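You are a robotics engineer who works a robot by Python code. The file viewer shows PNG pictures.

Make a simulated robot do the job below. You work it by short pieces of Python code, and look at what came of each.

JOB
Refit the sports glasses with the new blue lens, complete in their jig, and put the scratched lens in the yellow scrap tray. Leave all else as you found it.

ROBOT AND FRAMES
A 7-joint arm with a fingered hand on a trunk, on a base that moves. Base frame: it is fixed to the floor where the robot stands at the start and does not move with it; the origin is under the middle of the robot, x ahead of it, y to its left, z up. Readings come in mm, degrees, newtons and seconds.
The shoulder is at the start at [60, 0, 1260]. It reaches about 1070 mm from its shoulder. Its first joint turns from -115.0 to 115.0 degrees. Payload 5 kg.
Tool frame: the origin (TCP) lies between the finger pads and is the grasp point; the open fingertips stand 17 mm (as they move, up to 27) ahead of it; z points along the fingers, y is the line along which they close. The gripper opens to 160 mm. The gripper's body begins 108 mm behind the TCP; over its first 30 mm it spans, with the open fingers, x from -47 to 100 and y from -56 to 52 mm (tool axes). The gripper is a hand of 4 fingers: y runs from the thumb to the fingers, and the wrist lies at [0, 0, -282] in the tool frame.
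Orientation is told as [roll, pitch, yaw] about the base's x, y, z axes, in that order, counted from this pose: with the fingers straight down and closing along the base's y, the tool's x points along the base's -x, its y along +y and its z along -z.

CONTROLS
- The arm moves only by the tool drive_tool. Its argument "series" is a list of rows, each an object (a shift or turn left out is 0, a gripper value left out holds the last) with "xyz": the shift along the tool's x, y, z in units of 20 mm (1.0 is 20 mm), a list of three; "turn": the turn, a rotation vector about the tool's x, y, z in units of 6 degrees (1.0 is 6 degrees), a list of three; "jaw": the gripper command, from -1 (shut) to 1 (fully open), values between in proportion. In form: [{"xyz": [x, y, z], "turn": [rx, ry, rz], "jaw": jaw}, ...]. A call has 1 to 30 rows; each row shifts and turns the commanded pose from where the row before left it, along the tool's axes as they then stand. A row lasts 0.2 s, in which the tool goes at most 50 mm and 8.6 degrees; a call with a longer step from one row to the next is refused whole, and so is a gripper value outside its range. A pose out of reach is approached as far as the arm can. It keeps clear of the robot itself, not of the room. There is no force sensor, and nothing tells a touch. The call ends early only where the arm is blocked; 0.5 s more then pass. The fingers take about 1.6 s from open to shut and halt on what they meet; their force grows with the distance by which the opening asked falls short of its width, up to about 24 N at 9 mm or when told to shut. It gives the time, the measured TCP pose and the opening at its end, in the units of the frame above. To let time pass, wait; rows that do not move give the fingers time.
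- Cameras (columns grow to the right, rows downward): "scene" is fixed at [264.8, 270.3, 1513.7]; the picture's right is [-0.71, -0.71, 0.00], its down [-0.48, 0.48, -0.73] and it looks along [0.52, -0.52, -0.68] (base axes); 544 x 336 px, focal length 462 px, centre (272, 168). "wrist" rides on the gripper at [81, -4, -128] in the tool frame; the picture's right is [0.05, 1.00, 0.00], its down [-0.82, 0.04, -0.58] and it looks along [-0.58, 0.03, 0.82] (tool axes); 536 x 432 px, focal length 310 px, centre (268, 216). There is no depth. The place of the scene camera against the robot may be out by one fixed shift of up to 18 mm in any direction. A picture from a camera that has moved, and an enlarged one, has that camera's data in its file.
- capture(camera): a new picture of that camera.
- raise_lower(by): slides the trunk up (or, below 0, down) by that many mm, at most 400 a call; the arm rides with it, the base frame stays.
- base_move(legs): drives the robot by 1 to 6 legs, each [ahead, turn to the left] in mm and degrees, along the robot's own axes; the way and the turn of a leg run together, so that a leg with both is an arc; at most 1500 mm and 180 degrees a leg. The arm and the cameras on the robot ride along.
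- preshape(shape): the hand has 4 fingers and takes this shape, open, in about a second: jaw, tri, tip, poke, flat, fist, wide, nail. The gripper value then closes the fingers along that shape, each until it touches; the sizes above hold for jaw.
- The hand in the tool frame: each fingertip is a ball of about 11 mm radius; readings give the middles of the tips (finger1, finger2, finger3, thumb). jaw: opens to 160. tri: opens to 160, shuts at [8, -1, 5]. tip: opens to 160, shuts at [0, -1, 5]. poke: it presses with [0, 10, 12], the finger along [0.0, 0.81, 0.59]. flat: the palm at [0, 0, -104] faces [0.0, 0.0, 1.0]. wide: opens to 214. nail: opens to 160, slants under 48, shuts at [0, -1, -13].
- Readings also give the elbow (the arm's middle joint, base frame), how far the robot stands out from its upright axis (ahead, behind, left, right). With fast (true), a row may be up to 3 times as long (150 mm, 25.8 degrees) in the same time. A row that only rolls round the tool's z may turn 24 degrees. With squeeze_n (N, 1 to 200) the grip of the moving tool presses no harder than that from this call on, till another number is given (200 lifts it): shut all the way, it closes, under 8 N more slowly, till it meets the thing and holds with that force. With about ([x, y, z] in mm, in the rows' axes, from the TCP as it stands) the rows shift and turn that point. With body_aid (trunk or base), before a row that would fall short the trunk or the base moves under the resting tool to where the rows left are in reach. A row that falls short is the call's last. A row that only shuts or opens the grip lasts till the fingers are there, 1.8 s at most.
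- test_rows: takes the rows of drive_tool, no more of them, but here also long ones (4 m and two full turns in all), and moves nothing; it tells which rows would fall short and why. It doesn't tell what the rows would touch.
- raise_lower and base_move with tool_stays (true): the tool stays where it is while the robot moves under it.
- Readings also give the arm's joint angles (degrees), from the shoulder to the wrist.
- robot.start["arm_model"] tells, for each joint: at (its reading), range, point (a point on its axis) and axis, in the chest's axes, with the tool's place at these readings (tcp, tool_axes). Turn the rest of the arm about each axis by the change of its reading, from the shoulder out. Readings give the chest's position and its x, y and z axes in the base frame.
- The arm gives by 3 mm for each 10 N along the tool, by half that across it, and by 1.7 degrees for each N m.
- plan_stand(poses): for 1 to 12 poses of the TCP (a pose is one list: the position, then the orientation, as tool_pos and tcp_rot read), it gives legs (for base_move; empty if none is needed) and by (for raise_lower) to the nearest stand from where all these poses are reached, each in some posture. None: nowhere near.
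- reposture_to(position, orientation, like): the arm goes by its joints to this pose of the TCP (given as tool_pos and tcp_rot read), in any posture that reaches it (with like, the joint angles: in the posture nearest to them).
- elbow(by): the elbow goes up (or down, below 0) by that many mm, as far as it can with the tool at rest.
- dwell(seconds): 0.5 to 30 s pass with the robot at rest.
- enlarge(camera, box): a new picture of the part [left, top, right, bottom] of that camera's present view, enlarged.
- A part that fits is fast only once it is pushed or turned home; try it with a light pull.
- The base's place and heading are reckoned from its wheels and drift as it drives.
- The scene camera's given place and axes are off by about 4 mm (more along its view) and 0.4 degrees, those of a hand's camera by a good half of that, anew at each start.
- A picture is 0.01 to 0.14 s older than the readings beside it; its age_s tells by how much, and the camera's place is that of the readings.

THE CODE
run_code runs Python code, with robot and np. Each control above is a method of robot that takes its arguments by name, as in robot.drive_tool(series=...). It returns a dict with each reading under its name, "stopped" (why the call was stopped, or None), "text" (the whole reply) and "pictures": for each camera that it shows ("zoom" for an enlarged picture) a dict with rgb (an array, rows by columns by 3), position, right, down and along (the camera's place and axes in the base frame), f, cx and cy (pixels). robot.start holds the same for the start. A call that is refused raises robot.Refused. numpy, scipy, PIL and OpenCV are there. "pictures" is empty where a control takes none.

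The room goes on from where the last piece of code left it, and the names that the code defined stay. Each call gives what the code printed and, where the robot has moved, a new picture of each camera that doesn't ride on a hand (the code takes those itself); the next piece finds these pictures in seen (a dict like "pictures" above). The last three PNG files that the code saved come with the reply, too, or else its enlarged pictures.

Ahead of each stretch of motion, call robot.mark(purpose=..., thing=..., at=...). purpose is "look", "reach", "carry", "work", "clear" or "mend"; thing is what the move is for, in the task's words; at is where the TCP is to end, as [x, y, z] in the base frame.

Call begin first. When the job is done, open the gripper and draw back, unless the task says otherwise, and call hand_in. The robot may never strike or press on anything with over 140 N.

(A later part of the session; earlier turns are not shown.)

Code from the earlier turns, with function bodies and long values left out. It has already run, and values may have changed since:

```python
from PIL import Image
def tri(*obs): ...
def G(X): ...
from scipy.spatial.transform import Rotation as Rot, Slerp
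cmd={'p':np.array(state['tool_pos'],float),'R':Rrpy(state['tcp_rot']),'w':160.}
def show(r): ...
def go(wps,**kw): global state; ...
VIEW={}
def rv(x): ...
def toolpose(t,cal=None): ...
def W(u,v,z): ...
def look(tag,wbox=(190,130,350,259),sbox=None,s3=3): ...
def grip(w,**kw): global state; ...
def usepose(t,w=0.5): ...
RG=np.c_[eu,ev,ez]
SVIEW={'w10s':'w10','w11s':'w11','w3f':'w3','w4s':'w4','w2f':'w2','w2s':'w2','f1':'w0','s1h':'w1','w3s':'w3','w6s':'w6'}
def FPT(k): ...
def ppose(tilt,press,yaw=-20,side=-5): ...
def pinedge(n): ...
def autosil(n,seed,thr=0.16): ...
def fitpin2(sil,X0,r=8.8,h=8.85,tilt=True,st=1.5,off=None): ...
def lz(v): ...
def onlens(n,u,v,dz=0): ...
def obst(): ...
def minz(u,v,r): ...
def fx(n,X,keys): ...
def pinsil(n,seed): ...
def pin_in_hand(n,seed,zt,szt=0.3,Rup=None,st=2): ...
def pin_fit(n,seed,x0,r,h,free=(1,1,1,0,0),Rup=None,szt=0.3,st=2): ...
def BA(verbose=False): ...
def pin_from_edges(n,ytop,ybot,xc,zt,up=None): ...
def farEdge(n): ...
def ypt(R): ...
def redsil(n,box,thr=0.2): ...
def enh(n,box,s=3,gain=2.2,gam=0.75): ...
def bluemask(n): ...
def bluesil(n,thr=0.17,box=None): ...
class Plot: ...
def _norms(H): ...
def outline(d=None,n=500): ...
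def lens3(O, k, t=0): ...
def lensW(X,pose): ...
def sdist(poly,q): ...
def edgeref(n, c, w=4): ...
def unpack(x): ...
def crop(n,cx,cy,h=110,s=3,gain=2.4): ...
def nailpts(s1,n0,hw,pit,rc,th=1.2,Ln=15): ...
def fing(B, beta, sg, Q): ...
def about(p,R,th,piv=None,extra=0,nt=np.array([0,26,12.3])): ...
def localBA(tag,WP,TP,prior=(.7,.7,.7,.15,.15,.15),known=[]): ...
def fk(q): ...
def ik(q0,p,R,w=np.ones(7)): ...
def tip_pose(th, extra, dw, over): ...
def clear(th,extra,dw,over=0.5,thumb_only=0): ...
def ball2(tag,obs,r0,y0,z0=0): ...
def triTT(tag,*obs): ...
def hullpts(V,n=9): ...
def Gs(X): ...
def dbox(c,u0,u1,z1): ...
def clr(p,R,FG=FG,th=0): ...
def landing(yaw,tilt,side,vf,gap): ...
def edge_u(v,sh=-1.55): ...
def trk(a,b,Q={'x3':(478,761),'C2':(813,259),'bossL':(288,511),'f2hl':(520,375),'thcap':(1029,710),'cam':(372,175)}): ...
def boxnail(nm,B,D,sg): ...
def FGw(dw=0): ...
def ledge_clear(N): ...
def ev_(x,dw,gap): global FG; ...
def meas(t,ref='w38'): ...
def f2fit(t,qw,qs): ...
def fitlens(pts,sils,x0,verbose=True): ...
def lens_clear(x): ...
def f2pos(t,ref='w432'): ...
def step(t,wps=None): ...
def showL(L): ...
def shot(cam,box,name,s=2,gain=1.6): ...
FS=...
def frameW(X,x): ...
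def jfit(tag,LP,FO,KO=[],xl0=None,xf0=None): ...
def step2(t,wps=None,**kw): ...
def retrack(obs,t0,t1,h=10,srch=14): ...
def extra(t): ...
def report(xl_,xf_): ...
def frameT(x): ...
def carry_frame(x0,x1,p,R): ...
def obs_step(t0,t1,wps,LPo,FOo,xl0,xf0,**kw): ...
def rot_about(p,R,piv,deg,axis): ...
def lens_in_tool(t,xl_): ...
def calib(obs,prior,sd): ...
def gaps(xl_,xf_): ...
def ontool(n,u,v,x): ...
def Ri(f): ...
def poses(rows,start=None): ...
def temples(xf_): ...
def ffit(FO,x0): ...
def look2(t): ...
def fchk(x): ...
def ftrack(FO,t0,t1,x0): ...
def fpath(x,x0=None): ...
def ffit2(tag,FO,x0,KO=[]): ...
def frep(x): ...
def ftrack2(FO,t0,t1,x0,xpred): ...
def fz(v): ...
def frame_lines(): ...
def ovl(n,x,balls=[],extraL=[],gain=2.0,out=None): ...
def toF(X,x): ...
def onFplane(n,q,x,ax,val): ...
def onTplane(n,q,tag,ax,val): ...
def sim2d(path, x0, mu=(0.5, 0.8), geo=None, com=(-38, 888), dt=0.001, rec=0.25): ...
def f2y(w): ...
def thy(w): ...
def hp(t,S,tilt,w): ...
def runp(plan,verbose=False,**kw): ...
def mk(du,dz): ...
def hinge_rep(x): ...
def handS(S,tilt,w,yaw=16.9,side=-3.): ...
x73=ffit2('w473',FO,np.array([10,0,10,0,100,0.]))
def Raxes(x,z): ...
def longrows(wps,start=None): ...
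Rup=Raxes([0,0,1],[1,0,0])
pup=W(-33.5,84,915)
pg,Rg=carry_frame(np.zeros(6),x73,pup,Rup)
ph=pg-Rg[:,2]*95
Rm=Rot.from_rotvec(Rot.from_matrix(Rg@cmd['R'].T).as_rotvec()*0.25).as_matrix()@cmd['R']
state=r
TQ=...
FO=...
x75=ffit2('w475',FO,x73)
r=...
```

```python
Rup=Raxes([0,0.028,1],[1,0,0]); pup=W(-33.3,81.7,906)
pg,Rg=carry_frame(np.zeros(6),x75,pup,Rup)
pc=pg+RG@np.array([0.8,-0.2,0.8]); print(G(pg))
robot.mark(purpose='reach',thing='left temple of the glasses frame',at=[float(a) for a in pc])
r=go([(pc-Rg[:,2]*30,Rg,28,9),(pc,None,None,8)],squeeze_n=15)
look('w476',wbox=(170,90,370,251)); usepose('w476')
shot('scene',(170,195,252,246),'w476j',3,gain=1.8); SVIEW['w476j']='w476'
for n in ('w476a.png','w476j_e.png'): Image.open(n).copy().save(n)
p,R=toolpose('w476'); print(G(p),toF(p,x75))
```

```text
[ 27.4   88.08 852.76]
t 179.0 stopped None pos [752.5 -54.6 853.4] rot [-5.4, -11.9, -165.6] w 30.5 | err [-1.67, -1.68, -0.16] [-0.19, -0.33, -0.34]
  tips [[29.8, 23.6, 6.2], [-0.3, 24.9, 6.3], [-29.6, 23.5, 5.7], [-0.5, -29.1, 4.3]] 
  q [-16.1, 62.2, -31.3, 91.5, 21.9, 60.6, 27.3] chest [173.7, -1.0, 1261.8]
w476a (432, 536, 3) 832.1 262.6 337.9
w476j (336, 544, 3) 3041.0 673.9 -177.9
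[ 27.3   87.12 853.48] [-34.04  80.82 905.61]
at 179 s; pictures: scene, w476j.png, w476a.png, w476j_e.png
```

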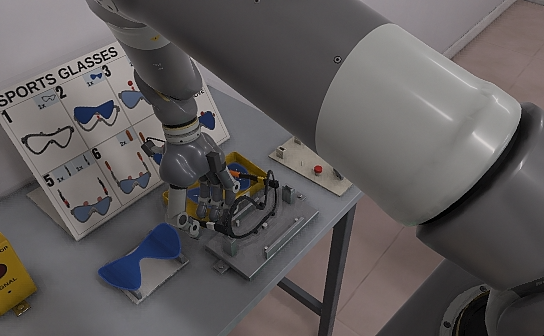

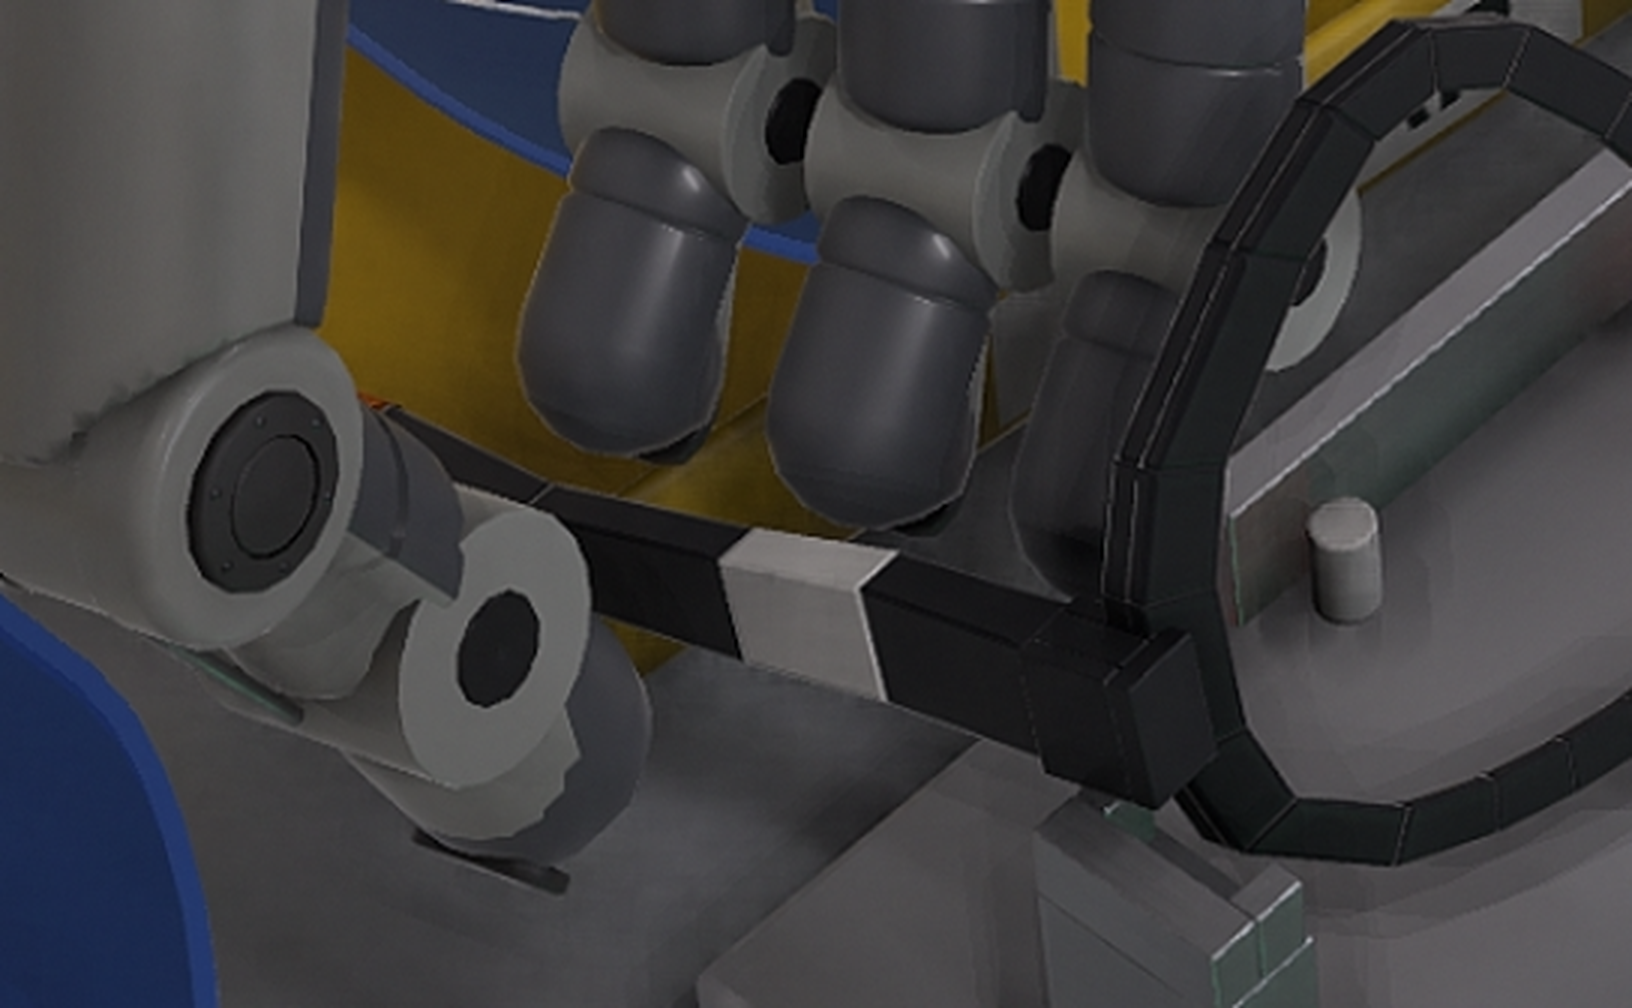

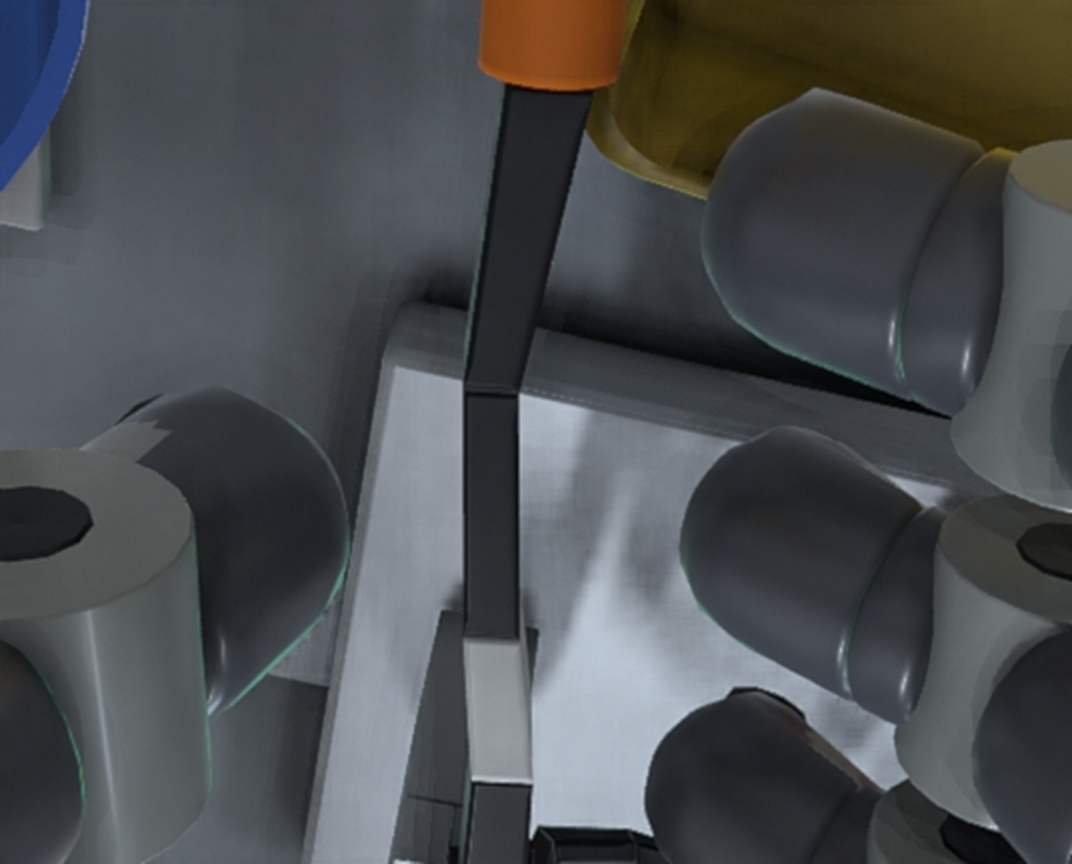

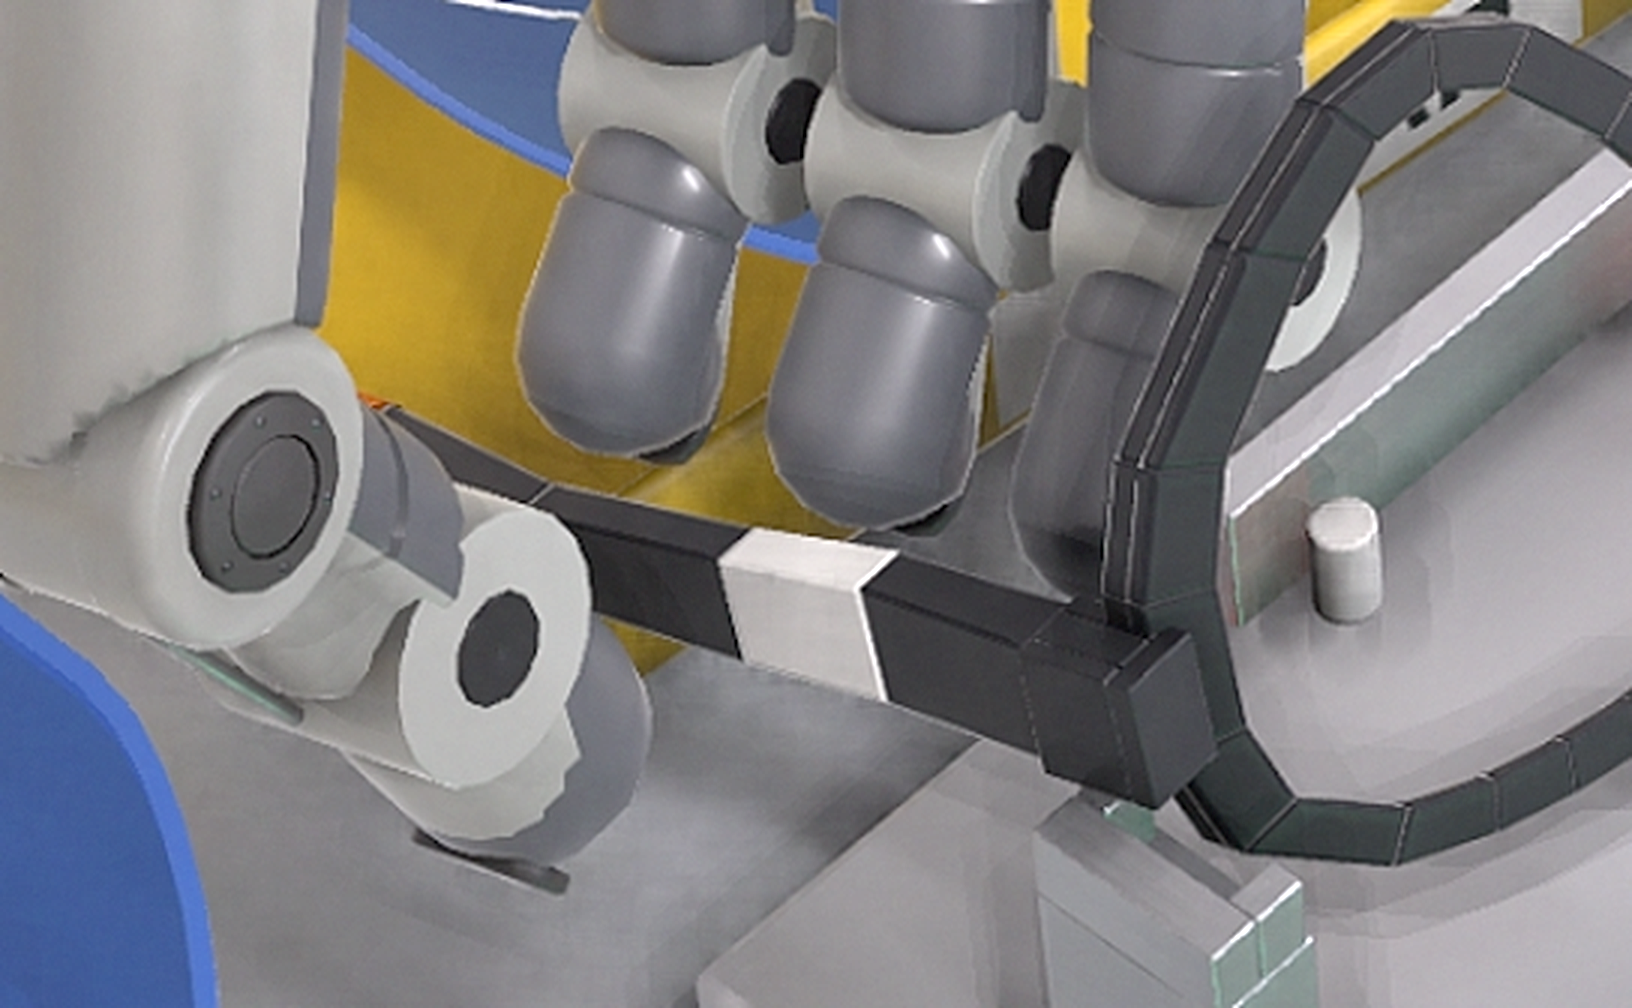

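```python
Rg2=Rg@Rot.from_euler('x',-5,degrees=True).as_matrix()
pc2=pc+Rg[:,1]*(-0.7)+Rg[:,2]*0.8
r=go([(pc2,Rg2,16,5)],squeeze_n=16)
r=grip(0,squeeze_n=16)
r=go([(pc2,None,None,5),(pc2,None,None,5),(pc2,None,None,5)])
look('w477',wbox=(170,90,370,251)); usepose('w477')
shot('scene',(155,140,315,250),'w477g',3); SVIEW['w477g']='w477'
for n in ('w477a.png','w477g_e.png'): Image.open(n).copy().save(n)
```

```text
t 179.7 stopped None pos [752.1 -53.2 853.5] rot [-0.9, -12.3, -165.3] w 19.2 | err [-1.72, -0.99, 0.65] [0.18, 0.18, -0.15]
  tips [[30.4, 14.3, 4.0], [0.2, 13.9, 4.1], [-30.0, 13.6, 4.2], [0.3, -13.1, -1.7]] 
  q [-20.2, 62.5, -33.4, 92.9, 21.4, 57.5, 30.8] chest [173.1, -0.6, 1259.6]
t 180.4 stopped None pos [752.4 -53.1 853.7] rot [-0.9, -12.4, -165.3] w 13.5 | err [-1.42, -0.89, 0.85] [0.16, 0.28, -0.15]
  tips [[29.8, 12.4, 5.0], [0.1, 11.1, 3.9], [-29.9, 13.6, 5.1], [0.0, -14.5, 0.2]] 
  q [-20.1, 62.5, -33.4, 92.8, 21.3, 57.6, 30.7] chest [173.1, -0.4, 1259.7]
t 181.2 stopped None pos [752.5 -52.8 853. ] rot [-0.9, -12.5, -165.2] w 9.4 | err [-1.32, -0.59, 0.15] [0.13, 0.38, -0.05]
  tips [[30.5, 10.7, 6.4], [-0.1, 10.3, 5.2], [-29.5, 12.1, 6.5], [0.1, -13.9, 2.4]] 
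  q [-20.2, 62.5, -33.5, 92.7, 21.2, 57.8, 30.8] chest [173.1, -0.4, 1259.7]
w477a (432, 536, 3) 832.1 262.6 337.9
w477g (336, 544, 3) 1409.9 385.0 85.5
at 181 s; pictures: scene, w477g.png, w477a.png, w477g_e.png
```

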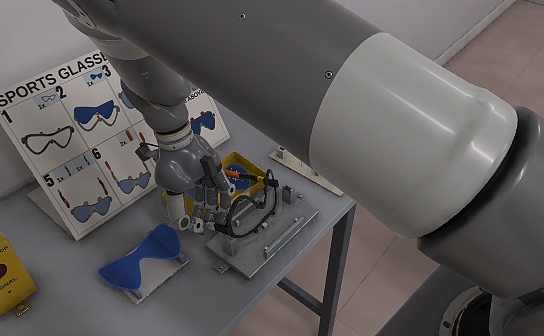

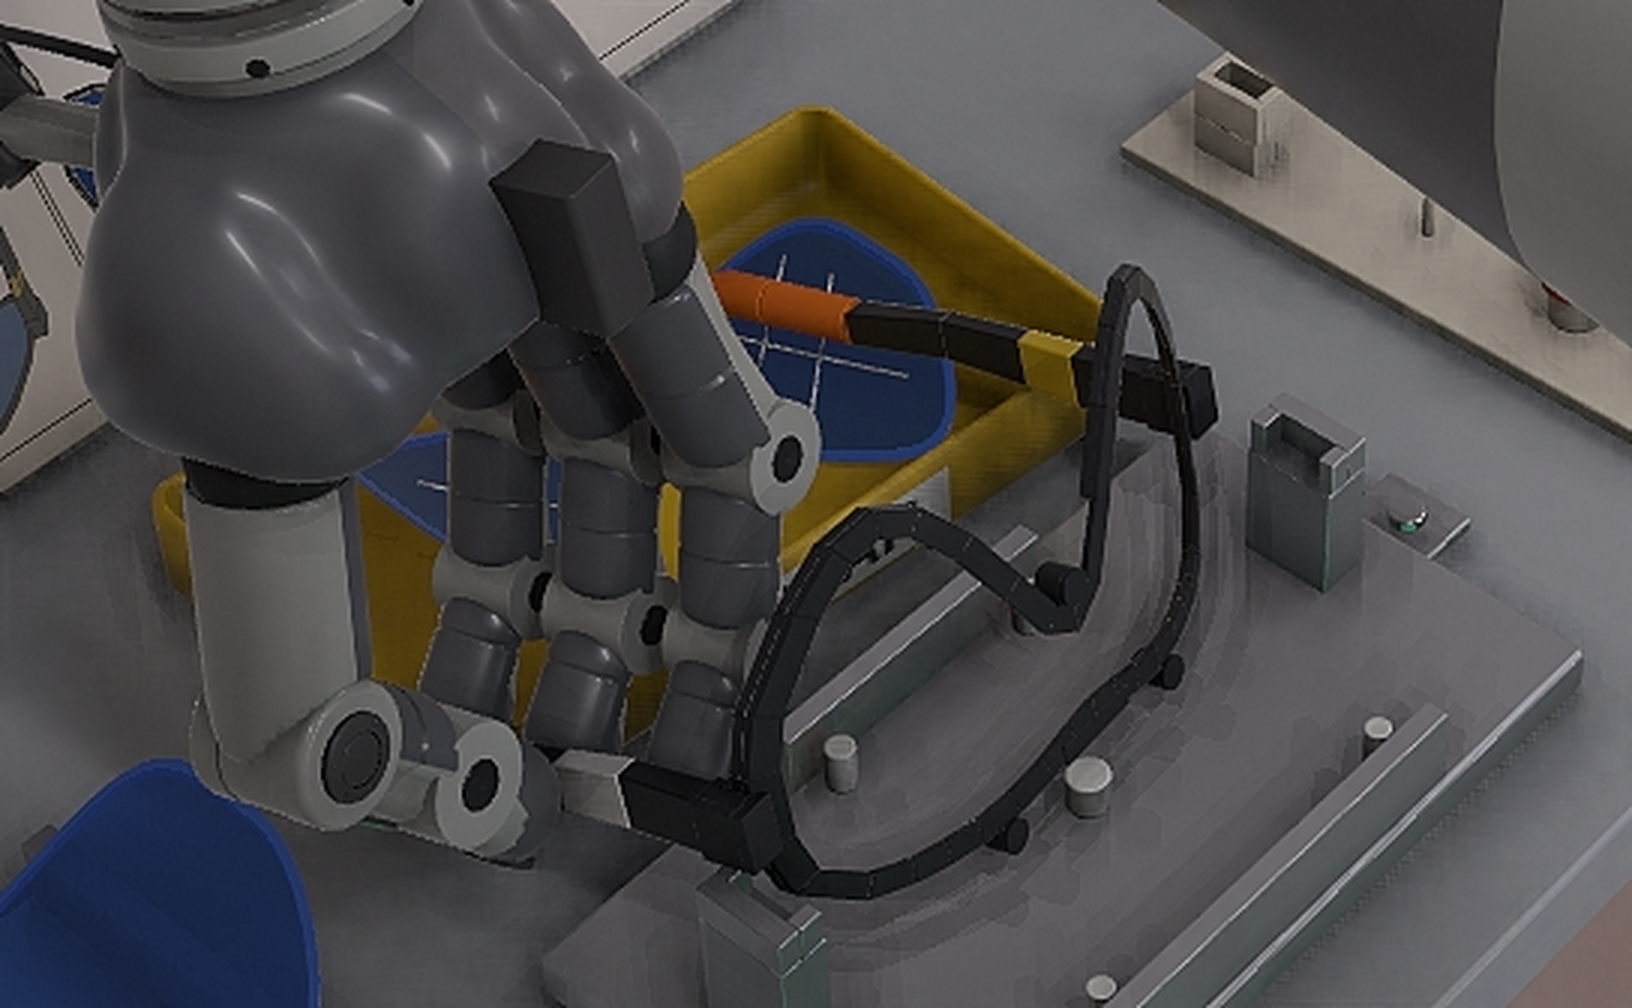

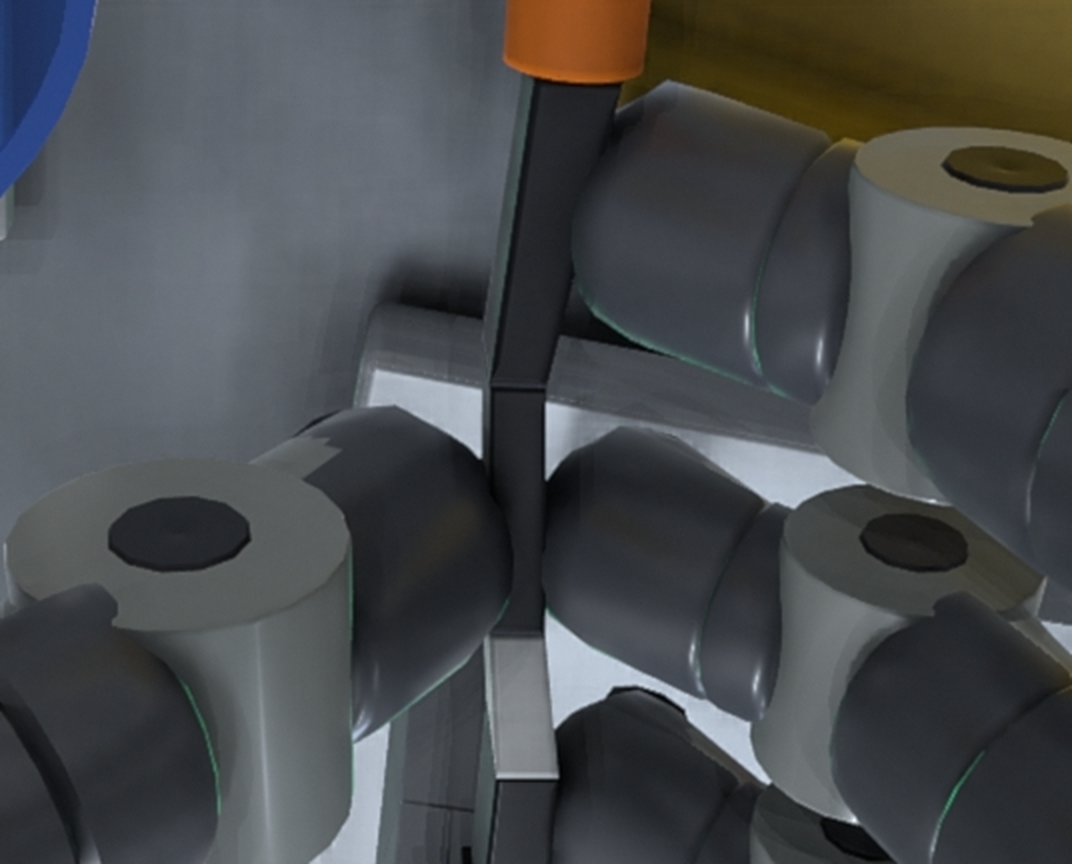

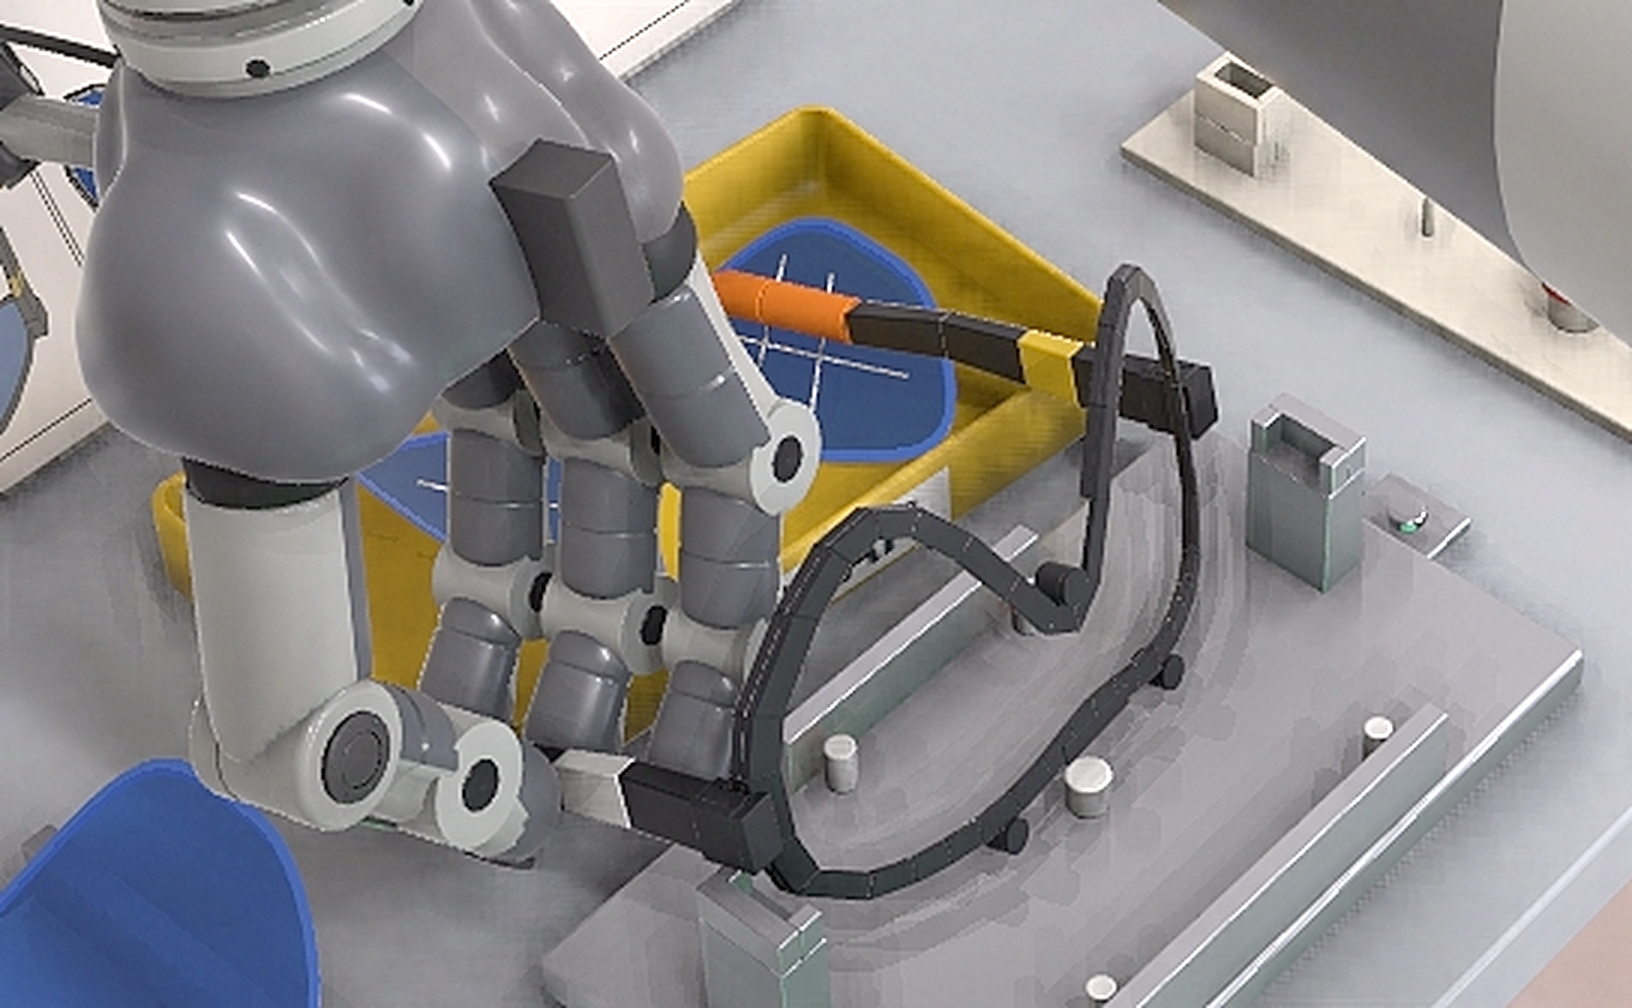

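```python
robot.mark(purpose='mend',thing='glasses frame',at=[float(a) for a in W(-33.3,81.7,906)])
r=go([(pc2+[0,0,8],None,None,4),(pc2+[0,0,32],None,None,8)])
look('w478',wbox=(170,90,370,251)); usepose('w478')
shot('scene',(155,130,315,240),'w478g',3); SVIEW['w478g']='w478'
shot('wrist',(0,0,536,432),'w478f',3); VIEW['w478f']='w478'
for n in ('w478a.png','w478g_e.png','w478f_e.png'): Image.open(n).copy().save(n)
```

```text
t 182.6 stopped None pos [753.  -53.7 883.7] rot [-1.0, -12.3, -165.1] w 8.4 | err [-0.82, -1.49, -1.15] [0.28, 0.21, 0.03]
  tips [[30.5, 10.7, 6.4], [0.0, 10.3, 6.0], [-29.5, 12.1, 6.5], [-0.4, -13.2, 2.6]] 
  q [-21.1, 59.1, -34.7, 94.2, 19.1, 60.0, 30.5] chest [173.2, -0.3, 1259.7]
w478a (432, 536, 3) 832.1 262.6 337.9
w478g (336, 544, 3) 1409.9 385.0 116.1
w478f (432, 536, 3) 310.5 268.0 216.0
at 183 s; pictures: scene, w478a.png, w478g_e.png, w478f_e.png
```

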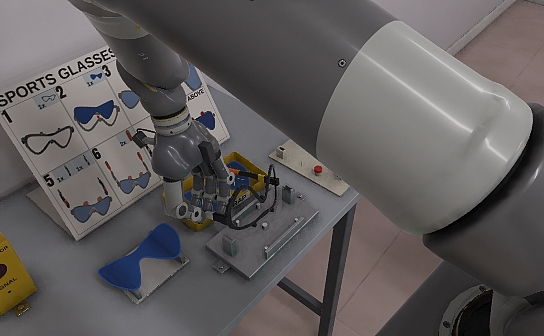

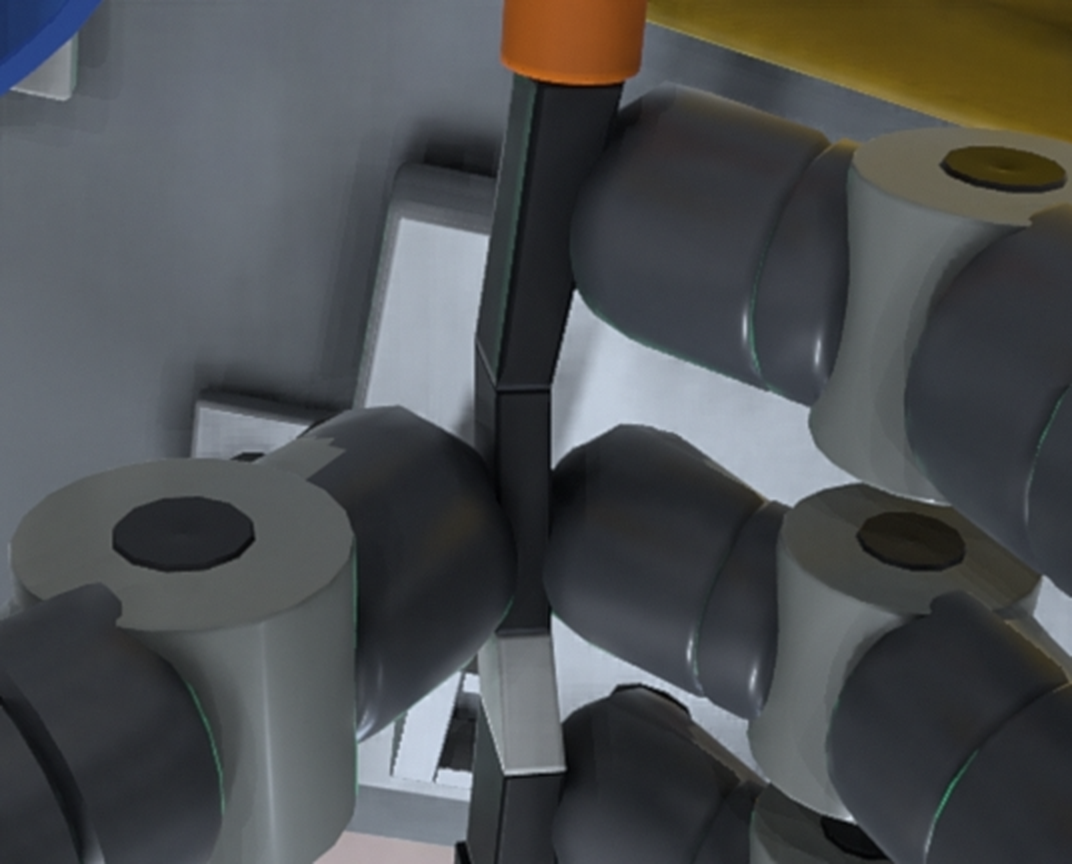

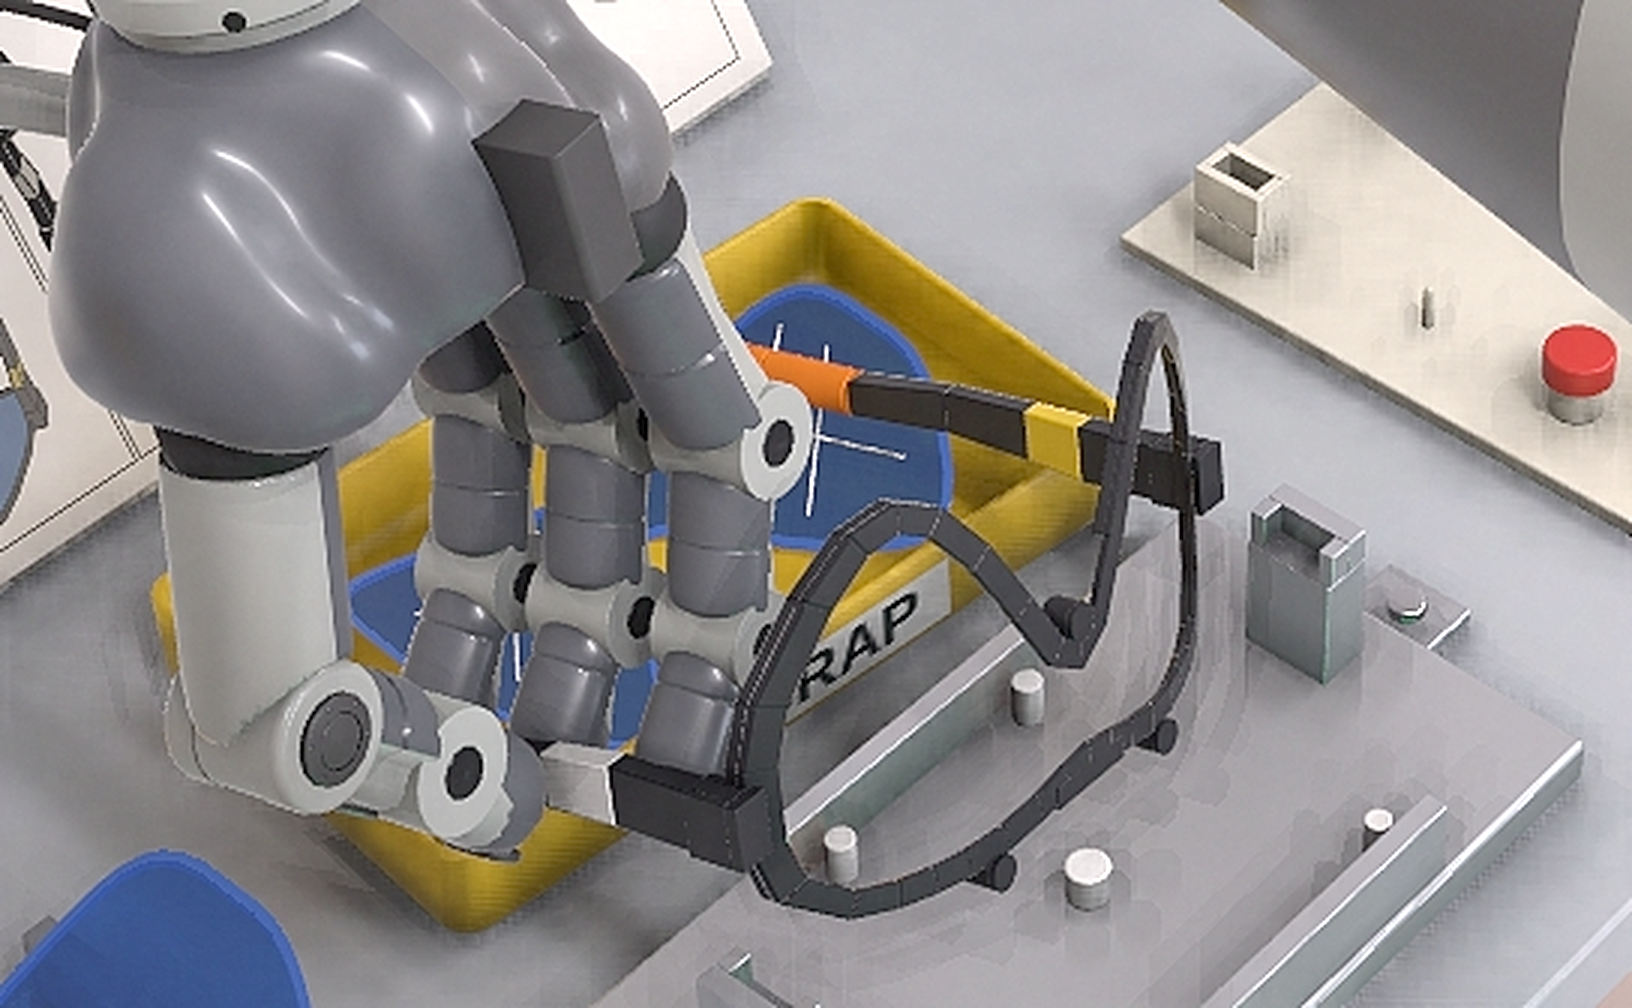

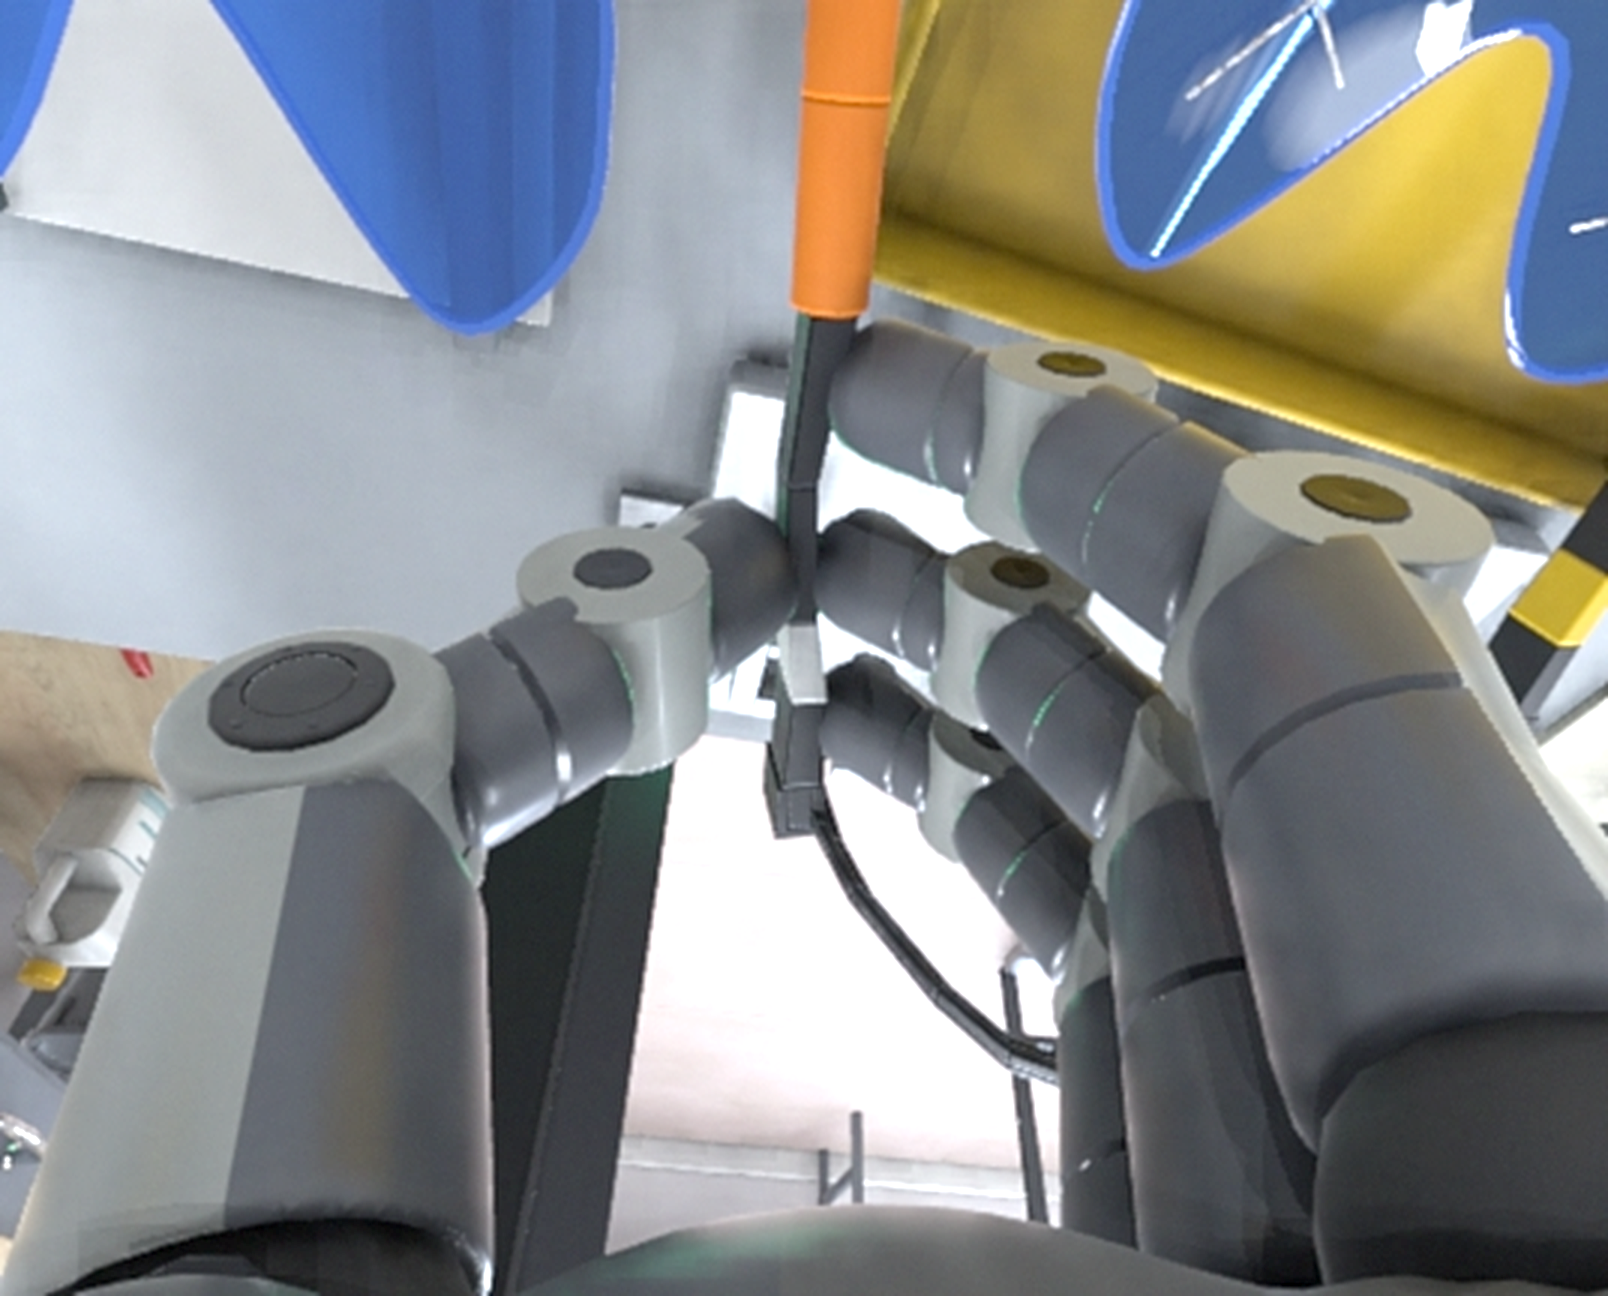

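```python
for k,o in TQ.items():
    if k not in FS: FS['T'+k]=toF(tri(*o)[0],x75)
shot('scene',(225,155,290,195),'w478k',3,gain=1.8); SVIEW['w478k']='w478'
FS['rfo']=np.array([-40.3,-85.9,848.7]); FS['rbo']=np.array([-26.85,-85.9,848.7]); FS['rfi']=np.array([-40.3,-76.8,848.7]); FS['rbi']=np.array([-26.85,-76.8,848.7])
FO=[('plb','w478g',1003,872),('prb','w478g',1165,735),('Tko','w478a',497,387),('Tki','w478a',551,388),('Tw1o','w478a',497,633),('Tw1i','w478a',551,632),('Tw0o','w478a',505,773),('Tw0i','w478a',566,770),('Tw0o','w478g',611,765),('Tw0i','w478g',630,755),('rfo','w478g',1220,442),('rbi','w478g',1205,515),('hfo','w478f',781,837)]
x78=ffit2('w478',FO,x75+[0,0,18,8,0,-8]); hinge_rep(x78)
for k in ('tl','tr','plb','prb','nbb'): print(k,G(frameW(FS[k],x78)))
print([G(frameW([-28,-82,z],x78)) for z in (880,890,900,910)])
p,R=toolpose('w478'); Rf=RG@rv(x78[3:]); print(toF(p,x78),np.round(Rf.T@R,3))
ovl('w478g',x78,gain=1.7); ovl('w478f',x78,gain=1.7)
Image.open('w478k_e.png').copy().save('w478k_e.png')
```

```text
w478k (336, 544, 3) 3863.0 393.4 109.4
hand [ 27.29  88.28 883.88] frame [ 15.07  -0.55  26.01   2.9  102.49  15.14] [0.45 0.44 0.63 0.18 0.53 0.26] [ 4.  0.  3.  1. -1.  2.  1. -0. -0.  1.  2. -3.  0.  1. -2. -2. -0.  1. -1. -4. -1.  1. -5. -1. -6. -0.]
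 side 1 back corner [-29.62  81.54 887.62] front [-26.47  79.18 900.43] pin edge [-50.06  31.99 851.61]
 side -1 back corner [-11.61 -80.89 853.27] front [ -8.46 -83.25 866.08] pin edge [-43.56 -26.56 839.23]
tl [109.55 100.38 863.7 ]
tr [127.22 -57.07 831.39]
plb [-49.07  31.25 855.62]
prb [-42.64 -27.35 842.93]
nbb [-37.72  -5.94 891.59]
[array([ 18.72, -74.89, 848.07]), array([ 28.38, -73.38, 845.98]), array([ 38.04, -71.86, 843.88]), array([ 47.7 , -70.35, 841.79])]
[-35.5   83.15 905.48] [[ 0.01 -0.2   0.98]
 [ 0.01 -0.98 -0.2 ]
 [ 1.    0.01 -0.  ]]
at 183 s; pictures: w478g_o.png, w478f_o.png, w478k_e.png
```

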